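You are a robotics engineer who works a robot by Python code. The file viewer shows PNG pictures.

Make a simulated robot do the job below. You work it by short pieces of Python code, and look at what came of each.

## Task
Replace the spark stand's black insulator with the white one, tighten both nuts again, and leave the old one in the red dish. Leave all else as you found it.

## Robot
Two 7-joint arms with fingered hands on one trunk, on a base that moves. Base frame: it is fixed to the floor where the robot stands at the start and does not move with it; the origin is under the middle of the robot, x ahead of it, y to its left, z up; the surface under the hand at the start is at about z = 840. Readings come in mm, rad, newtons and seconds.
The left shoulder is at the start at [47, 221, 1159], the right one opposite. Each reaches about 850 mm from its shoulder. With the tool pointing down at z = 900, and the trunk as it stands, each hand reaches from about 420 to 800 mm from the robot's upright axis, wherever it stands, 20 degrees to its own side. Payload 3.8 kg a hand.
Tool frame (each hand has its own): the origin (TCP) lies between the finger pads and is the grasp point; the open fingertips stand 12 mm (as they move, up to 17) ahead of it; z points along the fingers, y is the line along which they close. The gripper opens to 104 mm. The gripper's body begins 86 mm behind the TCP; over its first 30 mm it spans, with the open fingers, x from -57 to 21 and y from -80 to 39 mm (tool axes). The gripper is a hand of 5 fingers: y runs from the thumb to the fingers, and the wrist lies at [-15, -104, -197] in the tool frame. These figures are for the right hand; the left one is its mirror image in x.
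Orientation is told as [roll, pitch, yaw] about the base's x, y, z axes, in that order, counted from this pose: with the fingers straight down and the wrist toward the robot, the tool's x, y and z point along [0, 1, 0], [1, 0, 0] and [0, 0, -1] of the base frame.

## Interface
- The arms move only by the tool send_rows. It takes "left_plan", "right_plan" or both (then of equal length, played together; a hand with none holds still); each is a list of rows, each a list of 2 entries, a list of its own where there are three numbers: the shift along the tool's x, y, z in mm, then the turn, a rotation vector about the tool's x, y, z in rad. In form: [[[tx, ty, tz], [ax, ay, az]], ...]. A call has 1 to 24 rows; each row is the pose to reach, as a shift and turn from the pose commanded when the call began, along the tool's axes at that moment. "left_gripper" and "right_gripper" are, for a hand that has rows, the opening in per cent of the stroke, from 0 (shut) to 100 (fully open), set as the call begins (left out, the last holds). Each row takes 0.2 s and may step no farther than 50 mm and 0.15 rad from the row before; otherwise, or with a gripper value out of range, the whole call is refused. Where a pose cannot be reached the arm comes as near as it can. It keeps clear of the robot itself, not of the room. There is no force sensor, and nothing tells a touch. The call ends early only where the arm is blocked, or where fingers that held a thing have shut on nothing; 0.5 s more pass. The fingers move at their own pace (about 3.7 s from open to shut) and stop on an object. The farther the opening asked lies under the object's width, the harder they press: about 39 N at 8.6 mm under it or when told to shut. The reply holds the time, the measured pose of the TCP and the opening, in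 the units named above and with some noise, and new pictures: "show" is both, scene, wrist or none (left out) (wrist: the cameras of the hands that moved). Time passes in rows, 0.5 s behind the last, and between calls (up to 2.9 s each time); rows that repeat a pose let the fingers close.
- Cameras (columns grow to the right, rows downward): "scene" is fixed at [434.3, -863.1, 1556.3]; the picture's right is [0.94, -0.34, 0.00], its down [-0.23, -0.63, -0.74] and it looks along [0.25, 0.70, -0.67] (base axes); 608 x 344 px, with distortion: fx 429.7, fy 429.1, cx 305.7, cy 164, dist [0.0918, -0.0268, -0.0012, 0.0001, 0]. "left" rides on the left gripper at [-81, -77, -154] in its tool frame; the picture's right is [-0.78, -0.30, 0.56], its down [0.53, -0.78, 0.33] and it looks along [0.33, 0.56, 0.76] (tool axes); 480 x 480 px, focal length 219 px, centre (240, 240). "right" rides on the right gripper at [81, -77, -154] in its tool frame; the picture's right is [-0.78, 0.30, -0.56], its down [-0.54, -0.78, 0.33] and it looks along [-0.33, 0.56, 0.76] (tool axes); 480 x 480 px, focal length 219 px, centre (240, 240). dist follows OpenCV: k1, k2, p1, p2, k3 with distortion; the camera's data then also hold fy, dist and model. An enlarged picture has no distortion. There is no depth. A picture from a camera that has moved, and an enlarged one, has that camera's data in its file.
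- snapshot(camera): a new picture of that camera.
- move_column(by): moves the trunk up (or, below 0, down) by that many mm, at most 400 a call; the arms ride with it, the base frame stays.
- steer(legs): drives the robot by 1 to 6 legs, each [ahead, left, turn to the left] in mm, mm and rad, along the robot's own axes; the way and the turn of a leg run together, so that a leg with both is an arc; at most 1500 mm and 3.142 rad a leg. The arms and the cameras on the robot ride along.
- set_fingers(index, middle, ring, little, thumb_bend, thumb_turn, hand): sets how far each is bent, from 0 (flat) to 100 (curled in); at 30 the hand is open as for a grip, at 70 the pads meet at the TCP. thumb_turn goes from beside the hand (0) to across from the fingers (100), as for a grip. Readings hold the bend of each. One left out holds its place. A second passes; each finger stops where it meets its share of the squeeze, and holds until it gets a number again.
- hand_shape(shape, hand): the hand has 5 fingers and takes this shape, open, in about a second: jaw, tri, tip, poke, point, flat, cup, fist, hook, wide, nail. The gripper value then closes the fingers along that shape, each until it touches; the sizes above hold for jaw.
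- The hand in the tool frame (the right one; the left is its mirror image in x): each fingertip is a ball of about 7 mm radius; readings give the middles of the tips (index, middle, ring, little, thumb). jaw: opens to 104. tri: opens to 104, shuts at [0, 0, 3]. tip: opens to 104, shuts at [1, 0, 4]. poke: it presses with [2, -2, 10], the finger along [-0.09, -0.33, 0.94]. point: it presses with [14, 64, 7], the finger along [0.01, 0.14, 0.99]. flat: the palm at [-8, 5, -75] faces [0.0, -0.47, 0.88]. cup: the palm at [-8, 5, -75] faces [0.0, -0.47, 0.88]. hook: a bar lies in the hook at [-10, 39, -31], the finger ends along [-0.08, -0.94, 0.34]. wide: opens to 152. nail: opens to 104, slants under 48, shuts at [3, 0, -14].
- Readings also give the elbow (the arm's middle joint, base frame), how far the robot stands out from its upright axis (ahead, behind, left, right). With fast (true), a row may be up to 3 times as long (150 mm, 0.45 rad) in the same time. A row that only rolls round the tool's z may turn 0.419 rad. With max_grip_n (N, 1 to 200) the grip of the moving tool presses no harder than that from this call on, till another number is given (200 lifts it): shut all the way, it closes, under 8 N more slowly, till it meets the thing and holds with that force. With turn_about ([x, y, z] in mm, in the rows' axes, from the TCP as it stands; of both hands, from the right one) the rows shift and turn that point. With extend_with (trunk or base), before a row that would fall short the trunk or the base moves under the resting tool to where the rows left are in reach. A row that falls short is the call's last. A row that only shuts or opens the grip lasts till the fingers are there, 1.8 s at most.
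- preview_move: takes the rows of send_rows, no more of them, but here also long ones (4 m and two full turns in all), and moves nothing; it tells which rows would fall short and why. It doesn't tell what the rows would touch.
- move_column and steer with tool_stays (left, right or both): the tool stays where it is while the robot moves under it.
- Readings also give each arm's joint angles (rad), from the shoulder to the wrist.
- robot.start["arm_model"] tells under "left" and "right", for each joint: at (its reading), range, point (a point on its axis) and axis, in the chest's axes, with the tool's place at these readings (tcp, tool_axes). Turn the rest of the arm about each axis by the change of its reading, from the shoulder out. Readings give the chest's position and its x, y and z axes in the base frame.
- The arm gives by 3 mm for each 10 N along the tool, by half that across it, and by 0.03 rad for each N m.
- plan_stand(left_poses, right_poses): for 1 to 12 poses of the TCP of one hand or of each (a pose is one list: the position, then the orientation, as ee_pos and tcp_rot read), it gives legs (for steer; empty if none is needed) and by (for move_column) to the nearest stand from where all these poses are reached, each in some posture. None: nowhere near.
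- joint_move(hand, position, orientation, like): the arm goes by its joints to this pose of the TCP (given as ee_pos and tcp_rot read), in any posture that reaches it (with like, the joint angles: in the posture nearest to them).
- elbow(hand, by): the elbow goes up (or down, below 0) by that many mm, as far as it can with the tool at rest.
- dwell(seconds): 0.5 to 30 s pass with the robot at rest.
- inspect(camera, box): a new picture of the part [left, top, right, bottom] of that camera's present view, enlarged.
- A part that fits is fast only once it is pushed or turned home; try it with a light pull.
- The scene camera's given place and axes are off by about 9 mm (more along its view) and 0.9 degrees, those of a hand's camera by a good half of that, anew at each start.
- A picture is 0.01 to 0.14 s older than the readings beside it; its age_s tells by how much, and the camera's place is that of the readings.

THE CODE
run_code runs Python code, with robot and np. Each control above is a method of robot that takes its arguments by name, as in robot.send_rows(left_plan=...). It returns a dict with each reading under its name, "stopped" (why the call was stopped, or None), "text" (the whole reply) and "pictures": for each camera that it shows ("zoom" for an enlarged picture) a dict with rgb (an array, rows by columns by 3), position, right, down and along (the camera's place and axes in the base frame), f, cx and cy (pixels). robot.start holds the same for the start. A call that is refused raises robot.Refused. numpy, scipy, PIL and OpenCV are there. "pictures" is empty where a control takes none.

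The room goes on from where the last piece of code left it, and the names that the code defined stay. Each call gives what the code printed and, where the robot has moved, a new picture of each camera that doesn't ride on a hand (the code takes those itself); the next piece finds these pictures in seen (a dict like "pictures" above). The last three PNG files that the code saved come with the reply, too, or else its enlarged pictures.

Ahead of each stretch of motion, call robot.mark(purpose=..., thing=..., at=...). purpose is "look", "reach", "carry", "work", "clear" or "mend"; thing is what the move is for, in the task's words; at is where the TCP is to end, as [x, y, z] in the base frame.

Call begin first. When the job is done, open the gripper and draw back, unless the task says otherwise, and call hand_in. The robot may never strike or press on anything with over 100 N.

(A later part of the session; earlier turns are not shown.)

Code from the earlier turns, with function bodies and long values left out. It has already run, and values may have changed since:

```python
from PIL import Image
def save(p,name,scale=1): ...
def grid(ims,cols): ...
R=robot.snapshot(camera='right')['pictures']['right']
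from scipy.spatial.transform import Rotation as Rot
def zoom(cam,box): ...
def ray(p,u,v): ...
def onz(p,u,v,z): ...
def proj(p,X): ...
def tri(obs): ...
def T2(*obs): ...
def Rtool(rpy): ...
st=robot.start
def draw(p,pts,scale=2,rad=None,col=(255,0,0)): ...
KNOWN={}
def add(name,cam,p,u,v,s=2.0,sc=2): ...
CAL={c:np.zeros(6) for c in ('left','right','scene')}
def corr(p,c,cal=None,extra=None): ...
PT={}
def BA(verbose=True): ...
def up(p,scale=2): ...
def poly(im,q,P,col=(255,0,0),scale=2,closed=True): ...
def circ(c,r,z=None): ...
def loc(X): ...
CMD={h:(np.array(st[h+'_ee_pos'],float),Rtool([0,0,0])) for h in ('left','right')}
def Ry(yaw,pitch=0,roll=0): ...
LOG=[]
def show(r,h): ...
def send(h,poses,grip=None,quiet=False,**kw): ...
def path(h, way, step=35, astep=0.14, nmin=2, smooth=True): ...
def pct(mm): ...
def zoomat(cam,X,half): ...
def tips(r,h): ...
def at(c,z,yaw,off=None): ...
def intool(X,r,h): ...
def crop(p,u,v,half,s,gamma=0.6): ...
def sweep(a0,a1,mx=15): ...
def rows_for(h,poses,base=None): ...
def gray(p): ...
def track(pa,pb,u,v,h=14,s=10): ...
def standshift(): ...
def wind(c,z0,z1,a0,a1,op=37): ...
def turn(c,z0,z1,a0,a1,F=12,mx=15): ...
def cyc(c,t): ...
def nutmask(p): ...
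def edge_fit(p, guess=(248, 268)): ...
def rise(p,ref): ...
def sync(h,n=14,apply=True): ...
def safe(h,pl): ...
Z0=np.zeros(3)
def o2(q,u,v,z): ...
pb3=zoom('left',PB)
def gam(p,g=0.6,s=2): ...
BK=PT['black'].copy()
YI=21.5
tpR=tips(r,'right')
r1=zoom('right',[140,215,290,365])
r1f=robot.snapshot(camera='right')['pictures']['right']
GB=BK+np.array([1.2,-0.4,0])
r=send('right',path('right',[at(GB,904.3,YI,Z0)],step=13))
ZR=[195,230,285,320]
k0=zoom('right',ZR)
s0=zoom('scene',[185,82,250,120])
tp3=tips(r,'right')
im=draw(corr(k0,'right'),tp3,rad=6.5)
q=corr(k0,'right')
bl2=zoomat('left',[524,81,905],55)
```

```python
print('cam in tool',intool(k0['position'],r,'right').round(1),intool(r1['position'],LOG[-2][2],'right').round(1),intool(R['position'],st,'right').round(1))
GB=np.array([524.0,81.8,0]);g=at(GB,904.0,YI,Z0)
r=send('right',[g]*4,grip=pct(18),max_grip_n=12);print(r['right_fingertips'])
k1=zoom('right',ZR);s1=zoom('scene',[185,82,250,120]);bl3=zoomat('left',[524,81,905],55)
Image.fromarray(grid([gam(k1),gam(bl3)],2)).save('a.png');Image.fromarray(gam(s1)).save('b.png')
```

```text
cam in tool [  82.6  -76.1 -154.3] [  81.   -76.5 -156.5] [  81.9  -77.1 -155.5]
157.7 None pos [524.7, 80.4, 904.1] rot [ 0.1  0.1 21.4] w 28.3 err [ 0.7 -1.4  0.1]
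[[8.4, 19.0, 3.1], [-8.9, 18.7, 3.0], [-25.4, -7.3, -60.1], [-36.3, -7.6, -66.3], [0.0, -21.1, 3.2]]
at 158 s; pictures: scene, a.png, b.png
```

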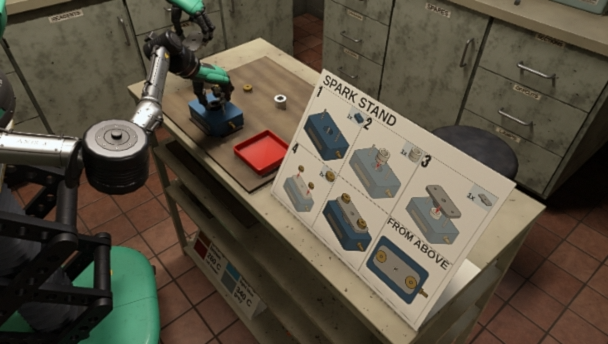

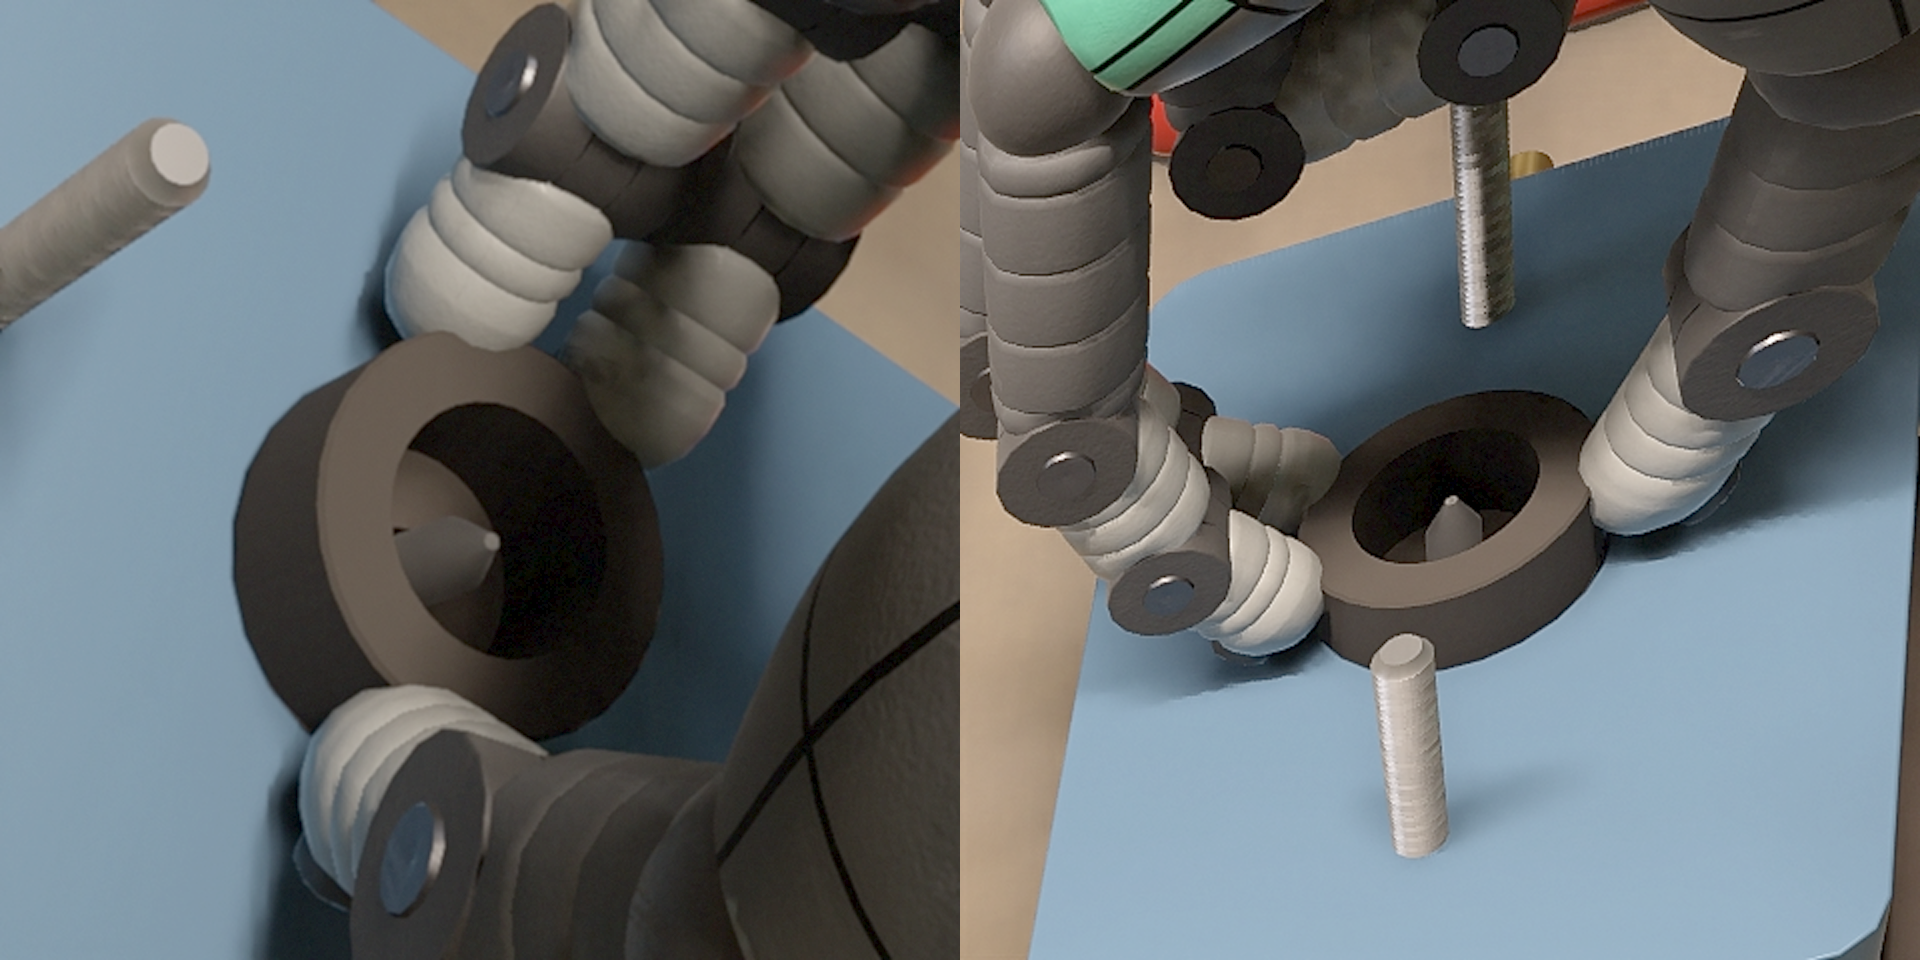

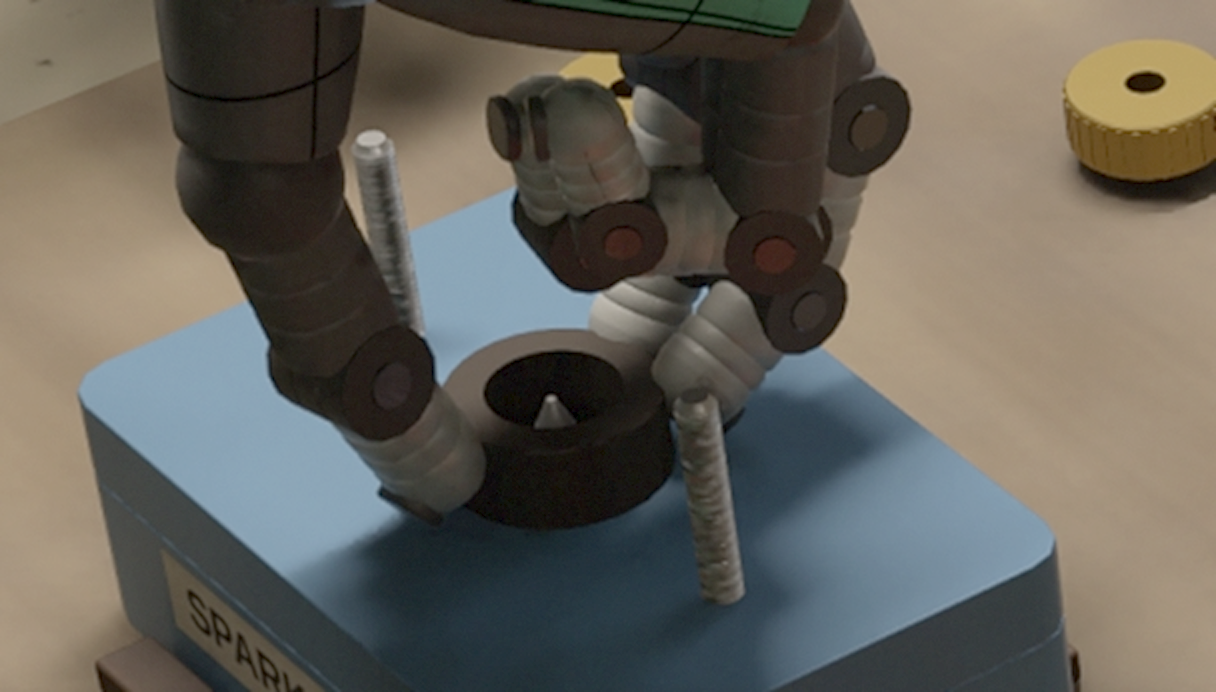

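```python
robot.mark(purpose='carry',thing='black insulator',at=[598.,-88.,880.])
r=send('right',[at(GB,904+dz,YI,Z0) for dz in (1.5,4,8,12,17,22,26,29)]);print(r['right_fingertips'],r['right_joint angles'])
LB=[330,170,440,280]
k2=zoom('right',ZR);s2b=zoom('scene',[185,82,250,120]);bl4=zoomat('left',[524,81,905],55)
Image.fromarray(grid([gam(k2),gam(bl4)],2)).save('a.png');Image.fromarray(gam(s2b)).save('b.png')
```

```text
159.8 None pos [524.9, 80.8, 932.6] rot [ 0.1 -0.1 21.4] w 27.5 err [ 0.9 -1.  -0.4]
[[8.4, 19.0, 3.1], [-8.9, 18.7, 3.0], [-24.7, -4.5, -64.7], [-36.8, -4.4, -70.5], [0.0, -21.1, 3.2]] [1.459, 0.305, -1.393, 1.672, 0.819, -1.323, 0.993]
at 160 s; pictures: scene, a.png, b.png
```

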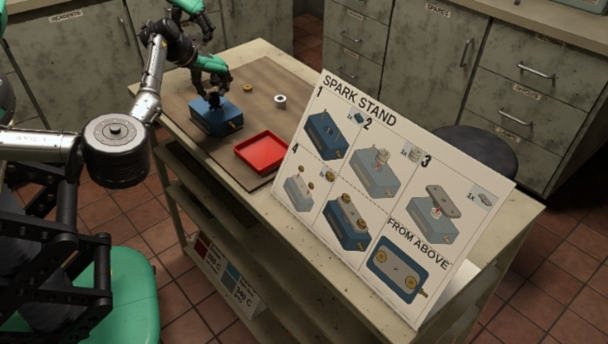

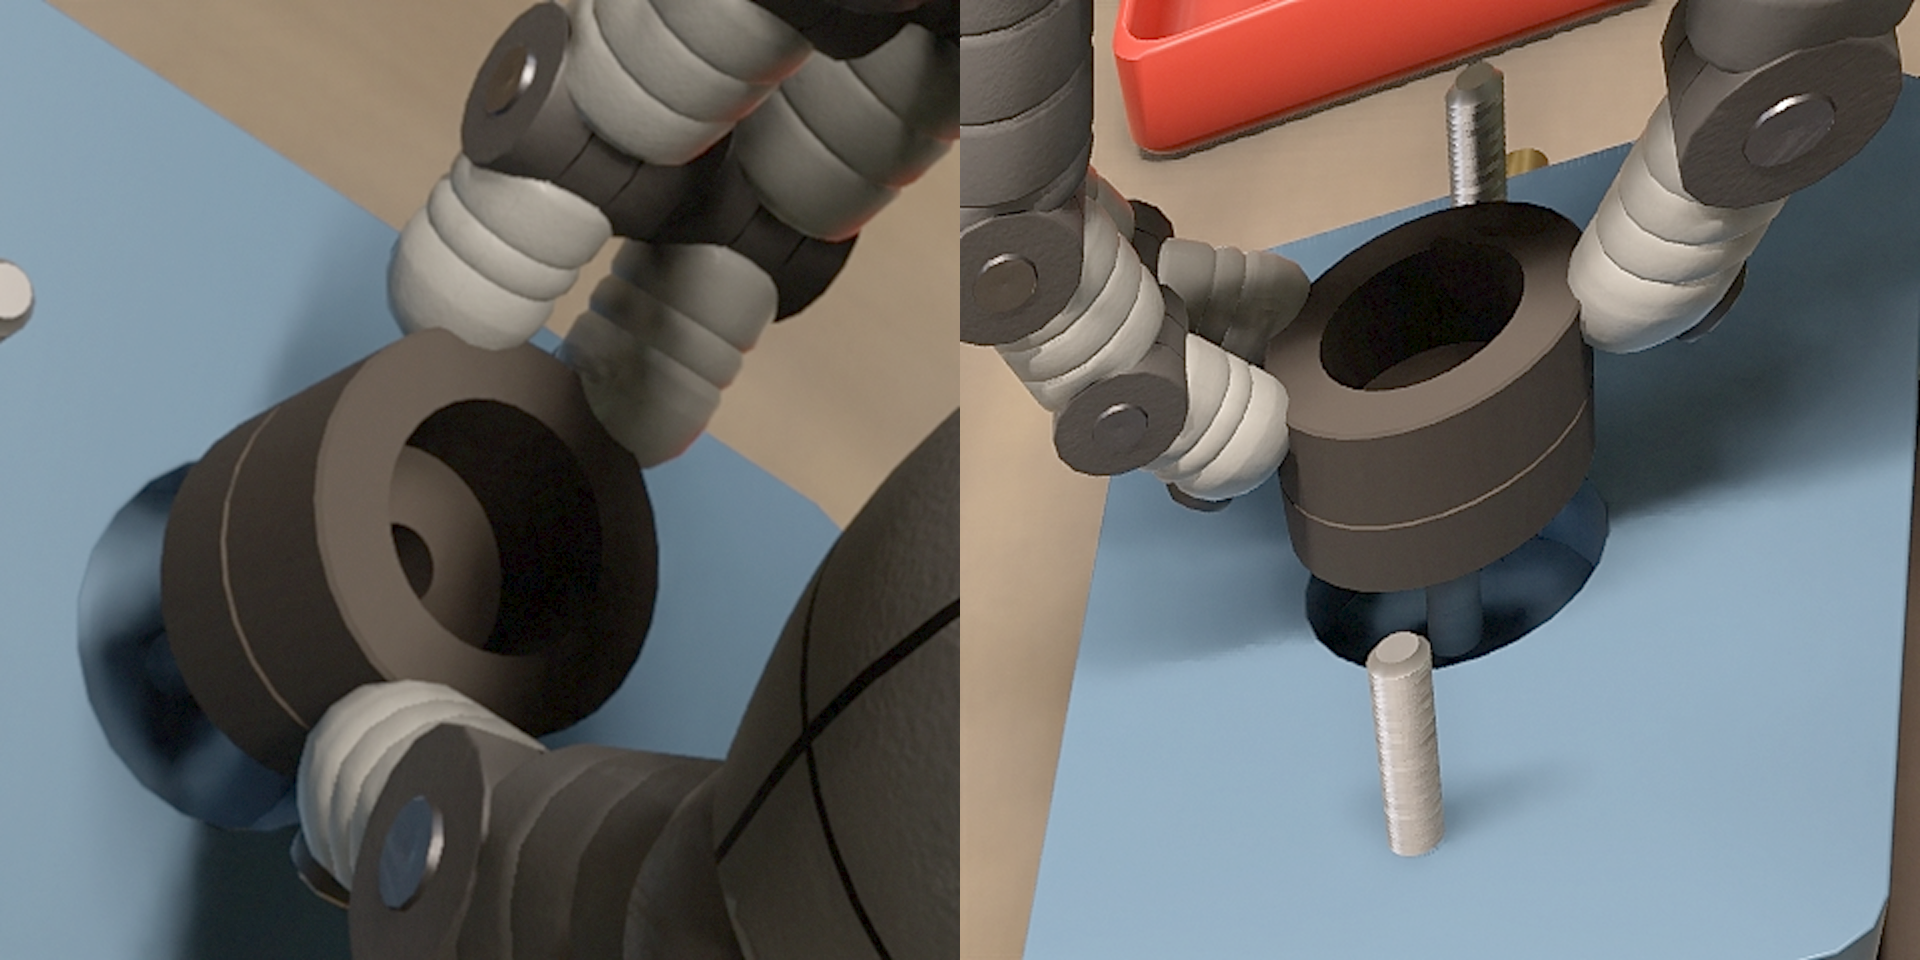

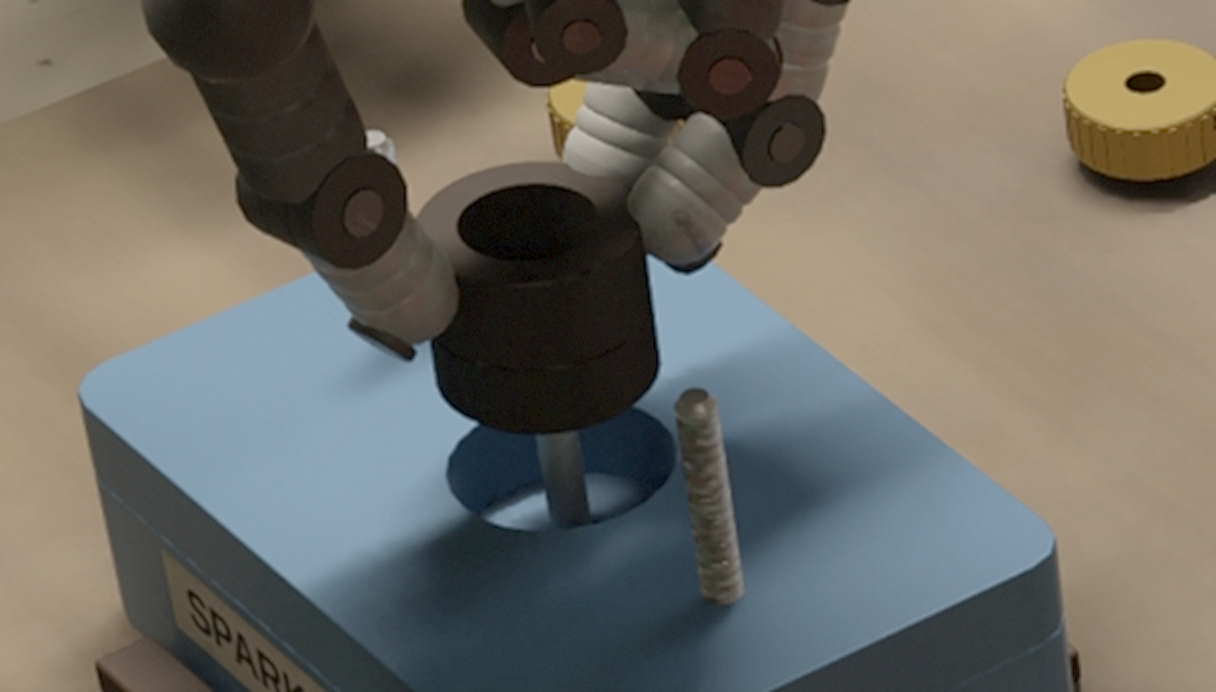

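```python
DS=[600,-92]
pl=path('right',[at(GB,955,YI,Z0),at([548,62],966,YI,Z0),at([592,-70],945,YI,Z0),at(DS,915,YI,Z0),at(DS,893,YI,Z0)],step=28)+[at(DS,z,YI,Z0) for z in (886,882,879.8)]
r=send('right',safe('right',pl));print(r['right_fingertips'],r['right_elbow'])
k3=zoom('right',ZR);Image.fromarray(grid([gam(k2),gam(k3)],2)).save('a.png');save(zoomat('scene',[600,-92,870],28),'b.png',2)
pk=zoom('scene',[185,82,250,120]);save(pk,'c.png',2)
```

```text
162.8 None pos [598.4, -92.9, 881.9] rot [ 0.1 -0.2 21.4] w 27.5 err [-1.6 -0.9  2.1]
[[8.4, 19.0, 3.1], [-8.4, 19.0, 2.7], [-24.7, -4.5, -64.7], [-36.8, -4.4, -70.5], [0.0, -21.1, 3.2]] [281.6, -383.3, 1080.6]
at 163 s; pictures: scene, a.png, b.png, c.png
```

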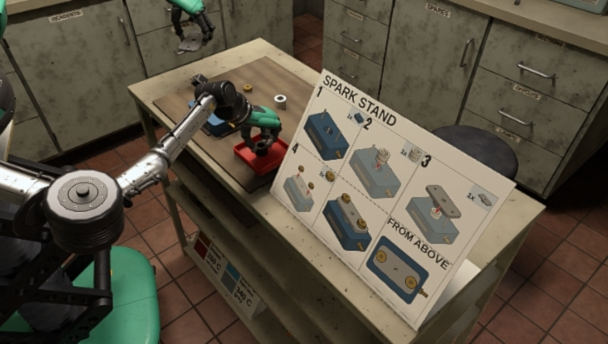

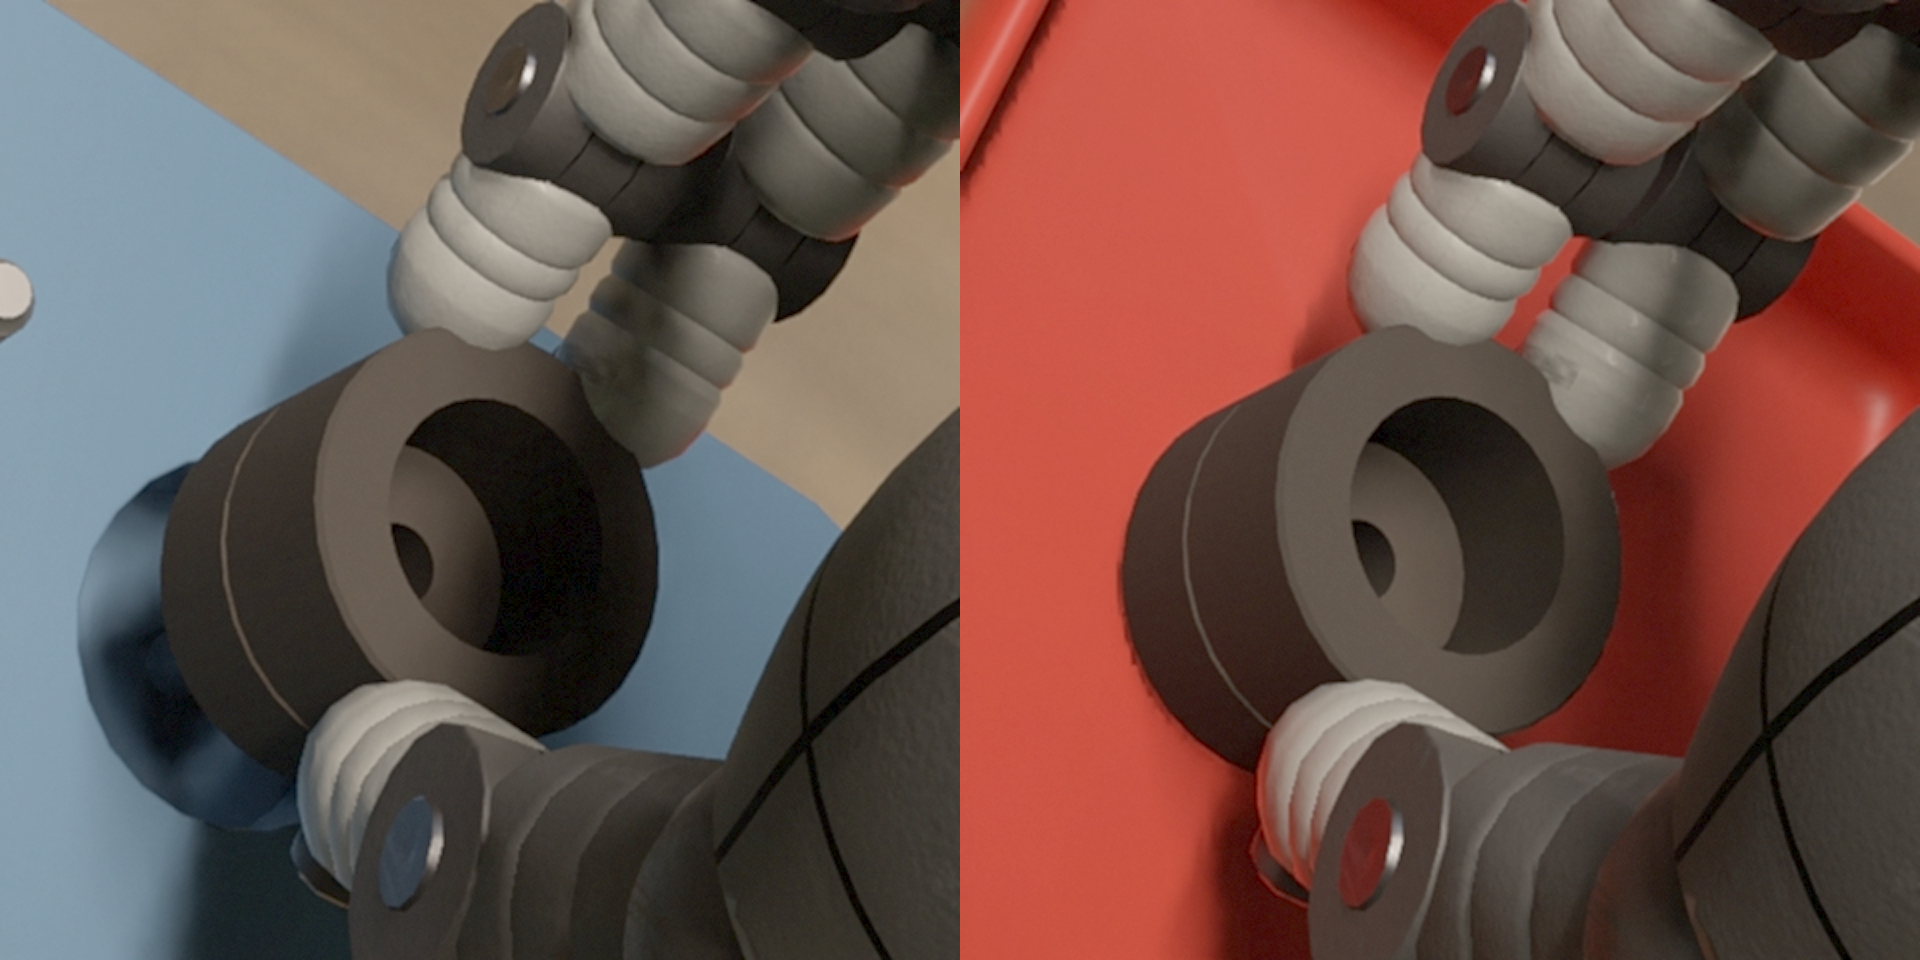

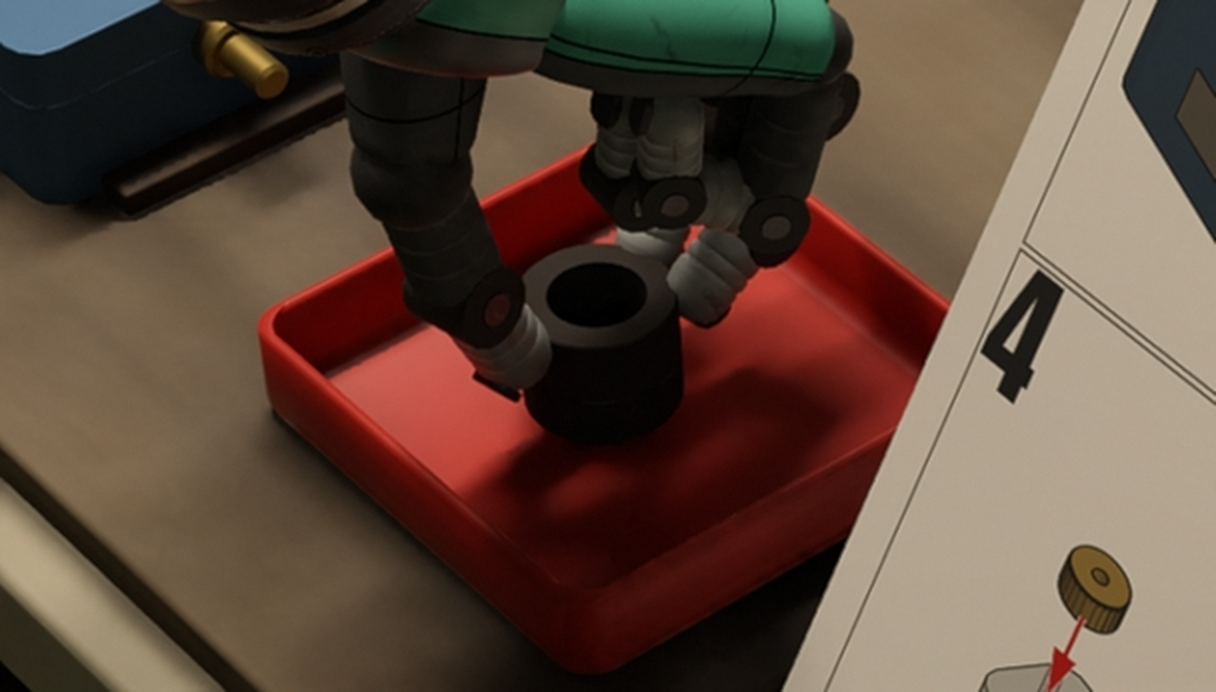

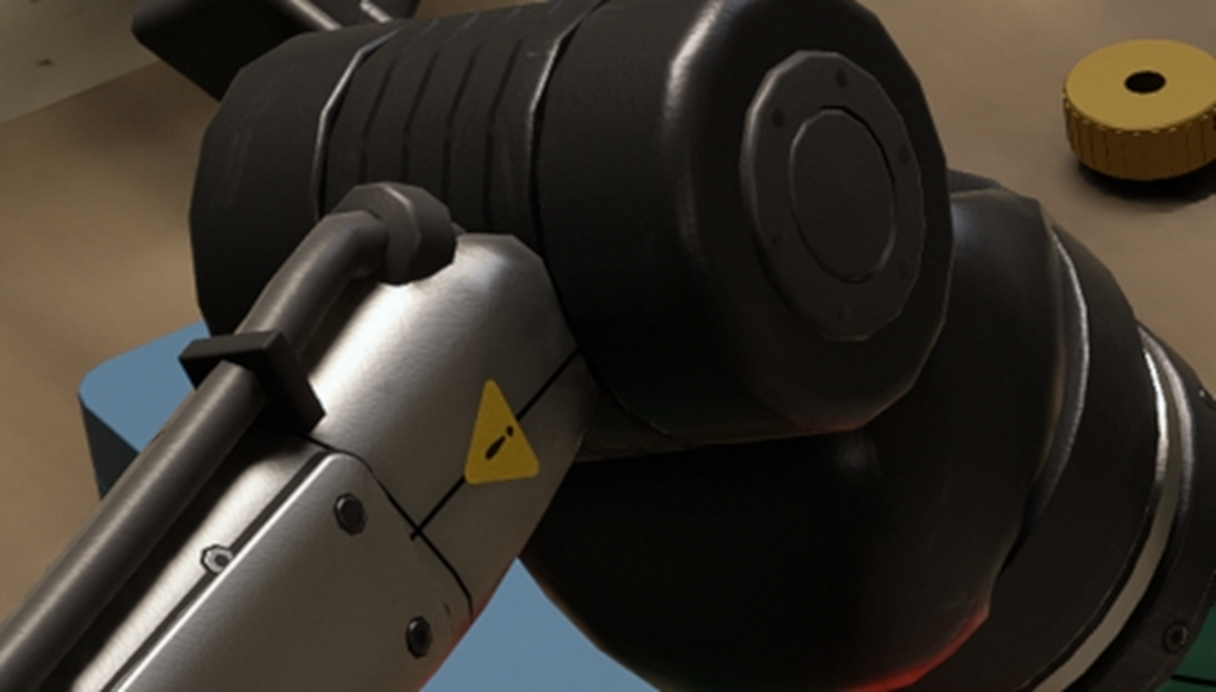

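```python
robot.mark(purpose='clear',thing='black insulator',at=[600.,-92.,915.])
r=send('right',[CMD['right']],grip=pct(48))
WH=np.array([703.0,87.2,877.6])
robot.mark(purpose='reach',thing='white insulator',at=[703.,87.,877.])
pl=path('right',[at(DS,905,YI,Z0),at([610,-65],925,YI,Z0),at([695,75],925,YI,Z0),at(WH,912,YI,Z0),at(WH,900,YI,Z0)],step=32)
r=send('right',safe('right',pl));print(r['right_joint angles'])
w0=zoom('right',[170,230,290,350]);ws=zoomat('scene',WH+[0,0,10],28);tpw=tips(r,'right')
im=up(w0);poly(im,corr(w0,'right'),circ(WH,16),(0,255,0));Image.fromarray(im).save('a.png');Image.fromarray(draw(corr(ws,'scene'),tpw[:2]+tpw[4:]+[WH],rad=6.5)).save('b.png')
```

```text
164.5 None pos [599.6, -92.4, 880.1] rot [ 0.1 -0.1 21.4] w 48.3 err [-0.4 -0.4  0.3]
166.8 None pos [702.5, 86.2, 900.7] rot [ 0.2  0.1 21.4] w 48.4 err [-0.5 -1.   0.7]
[1.553, -0.25, -1.377, 0.333, 1.154, -0.881, 0.264]
at 167 s; pictures: scene, a.png, b.png
```

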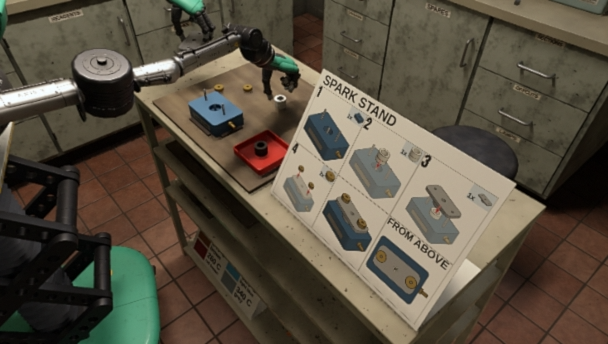

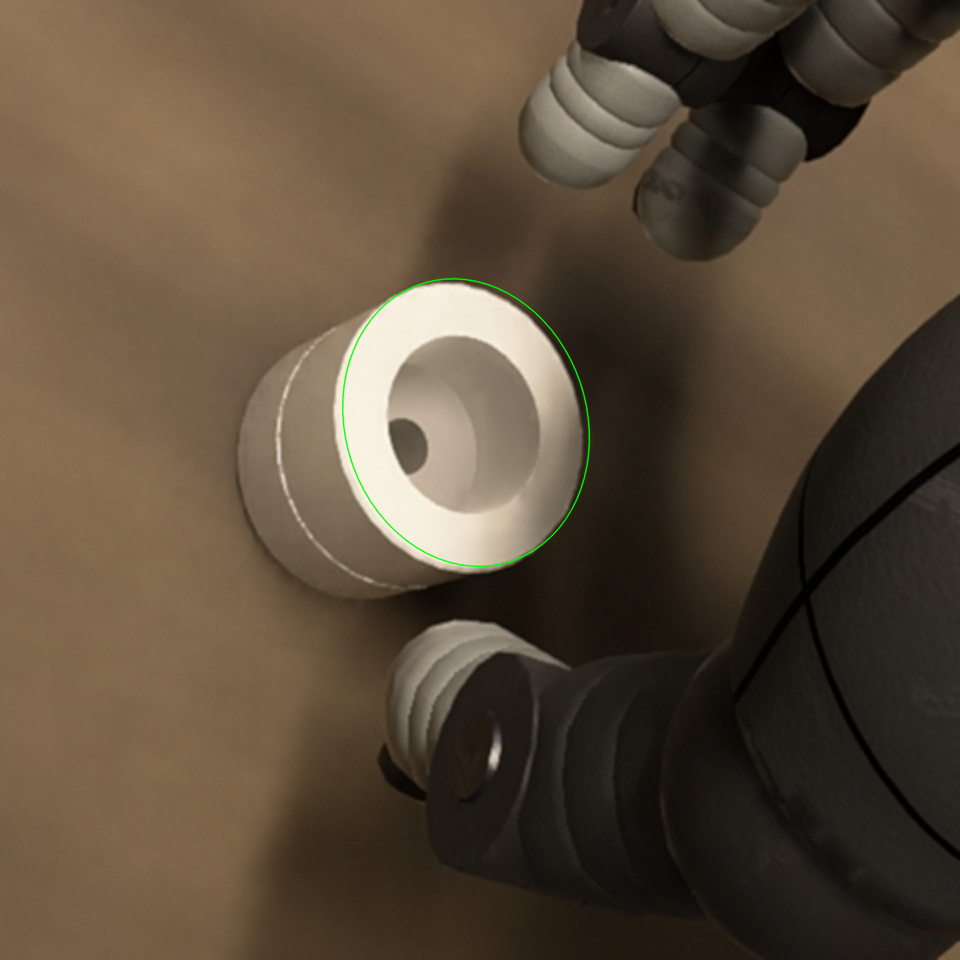

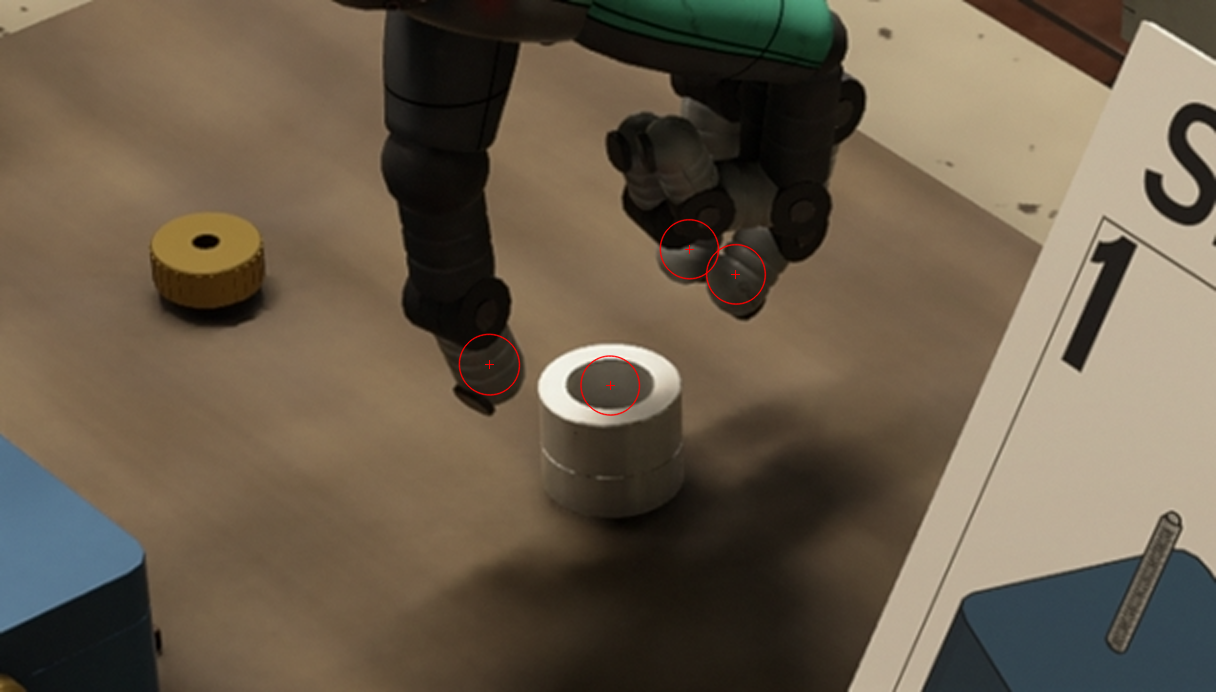

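```python
GW=WH+[-0.3,0.4,0]
pl=path('right',[at(GW,877.2,YI,Z0)],step=10)
r=send('right',safe('right',pl));print(r['right_joint angles'],r['chest position'])
w1=zoom('right',ZR);Image.fromarray(grid([gam(k2),up(w1)],2)).save('a.png');save(zoomat('scene',WH+[0,0,10],28),'b.png',2)
```

```text
168.3 None pos [701.1, 86.9, 876.4] rot [ 0.1  0.1 21.4] w 48.4 err [-1.6 -0.7 -0.8]
[1.503, -0.353, -1.033, 0.152, 0.857, -0.834, 0.15] [8.6, 0.8, 1164.2]
at 168 s; pictures: scene, a.png, b.png
```

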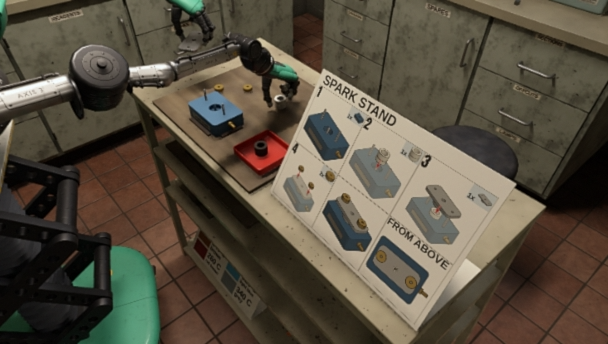

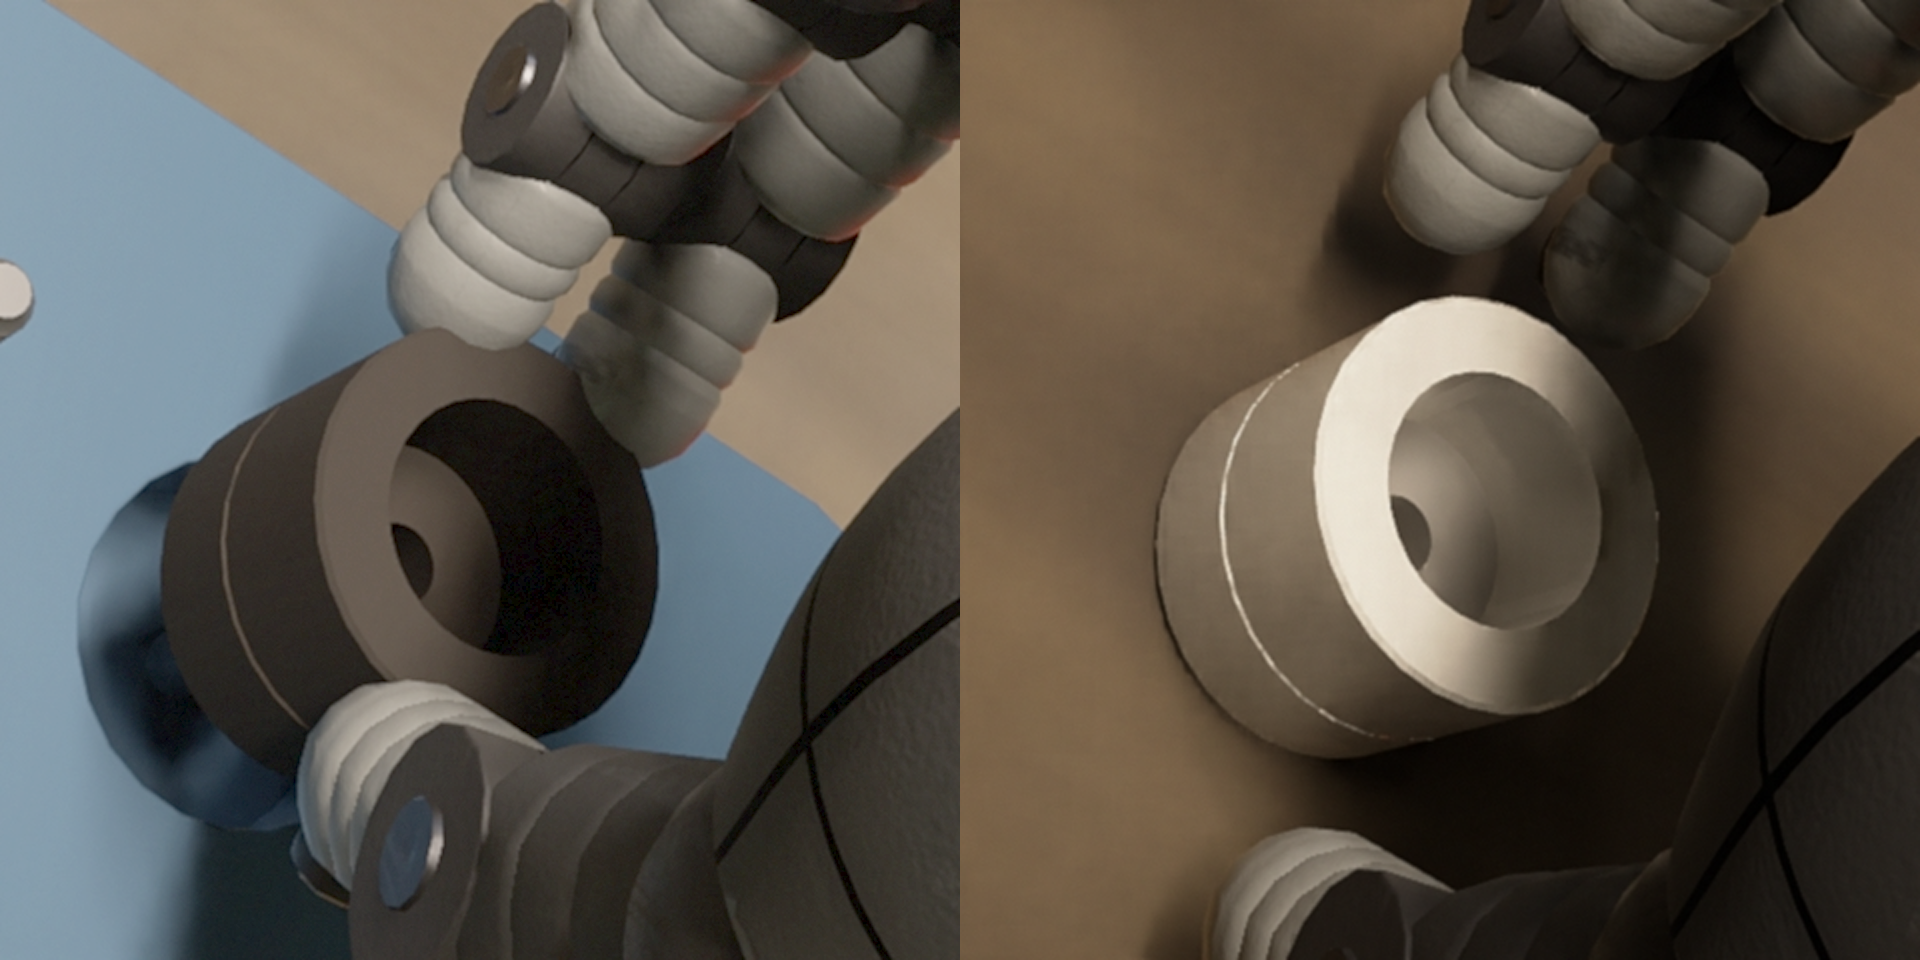

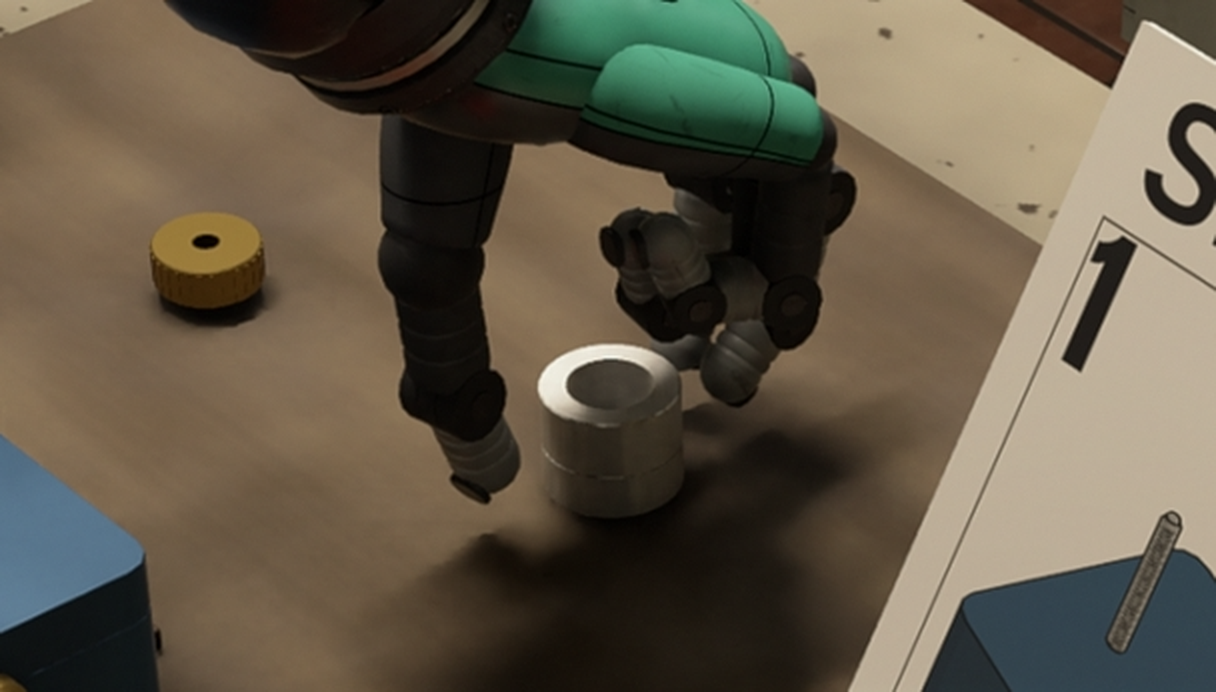

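```python
GW=GW+[1.5,-0.5,0];g=at(GW,879.2,YI,Z0)
r=send('right',safe('right',[g]*5),grip=pct(18),max_grip_n=12);print(r['right_fingertips'],r['right_joint angles'])
w2=zoom('right',ZR);Image.fromarray(grid([gam(k2),up(w2)],2)).save('a.png');save(zoomat('scene',WH+[0,0,10],28),'b.png',2)
pk=zoom('scene',[185,82,250,120]);Image.fromarray(gam(pk)).save('c.png')
```

```text
Traceback (most recent call last):
  File "code50", line 3, in <module>
    r=send('right',safe('right',[g]*5),grip=pct(18),max_grip_n=12);print(r['right_fingertips'],r['right_joint angles'])
                   ~~~~^^^^^^^^^^^^^^^
  File "code34", line 5, in safe
    if 'every row is in reach' not in t: raise RuntimeError(t)
                                         ^^^^^^^^^^^^^^^^^^^^^
RuntimeError: right hand would fall short: row 1, 2, 3, 4, 5 (row 1: the arm is stretched; short by 4.0 mm and 0.0 rad; the last pose is in reach with the trunk moved by -150.0 mm; with extend_with the robot looks for a place from which the rows are in reach)
right fingertips at the last pose, as now bent (base frame): [[729.0, 106.0, 875.0], [736.0, 91.0, 876.0], [707.0, 61.0, 935.0], [709.0, 50.0, 941.0], [675.0, 75.0, 876.0]]
at 168 s; pictures: scene
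```

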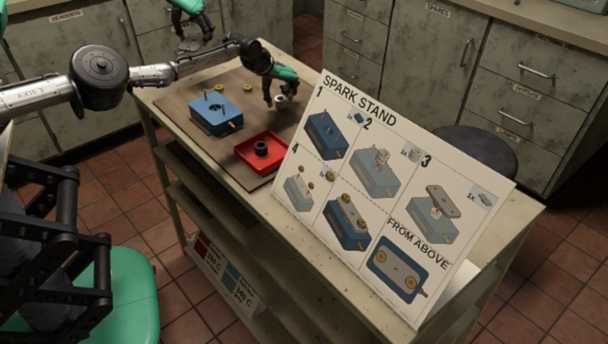

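```python
old=CMD['right'];sync('right')
RW=Ry(YI)@Rot.from_rotvec([np.radians(-1.5),0,0]).as_matrix();print(RW[:,2])
```

```text
cmd change [ 0.19 -0.12  0.03] [-0.02  0.    0.01] rms 0.28
[ 0.02435549  0.00959388 -0.99965732]
at 168 s; pictures: scene
```

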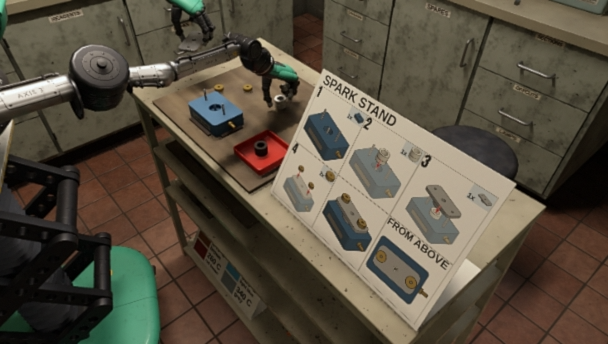

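```python
GW=np.array([703.2,87.0,878.8]);g=(GW,RW)
r=send('right',safe('right',[g]*5),grip=pct(18),max_grip_n=12);print(r['right_fingertips'],r['right_joint angles'])
w2=zoom('right',ZR);Image.fromarray(grid([gam(k2),up(w2)],2)).save('a.png');save(zoomat('scene',WH+[0,0,10],28),'b.png',2)
pk=zoom('scene',[185,82,250,120]);Image.fromarray(gam(pk)).save('c.png')
```

```text
169.9 None pos [703.2, 87.2, 879.0] rot [ 0.2 -1.4 21.4] w 26.6 err [0.  0.2 0.2]
[[8.8, 18.9, 3.9], [-9.5, 18.9, 2.9], [-25.0, -7.7, -63.1], [-36.3, -7.7, -67.8], [-0.1, -20.3, 2.2]] [1.527, -0.408, -0.634, 0.042, 0.51, -0.78, 0.087]
at 170 s; pictures: scene, a.png, b.png, c.png
```

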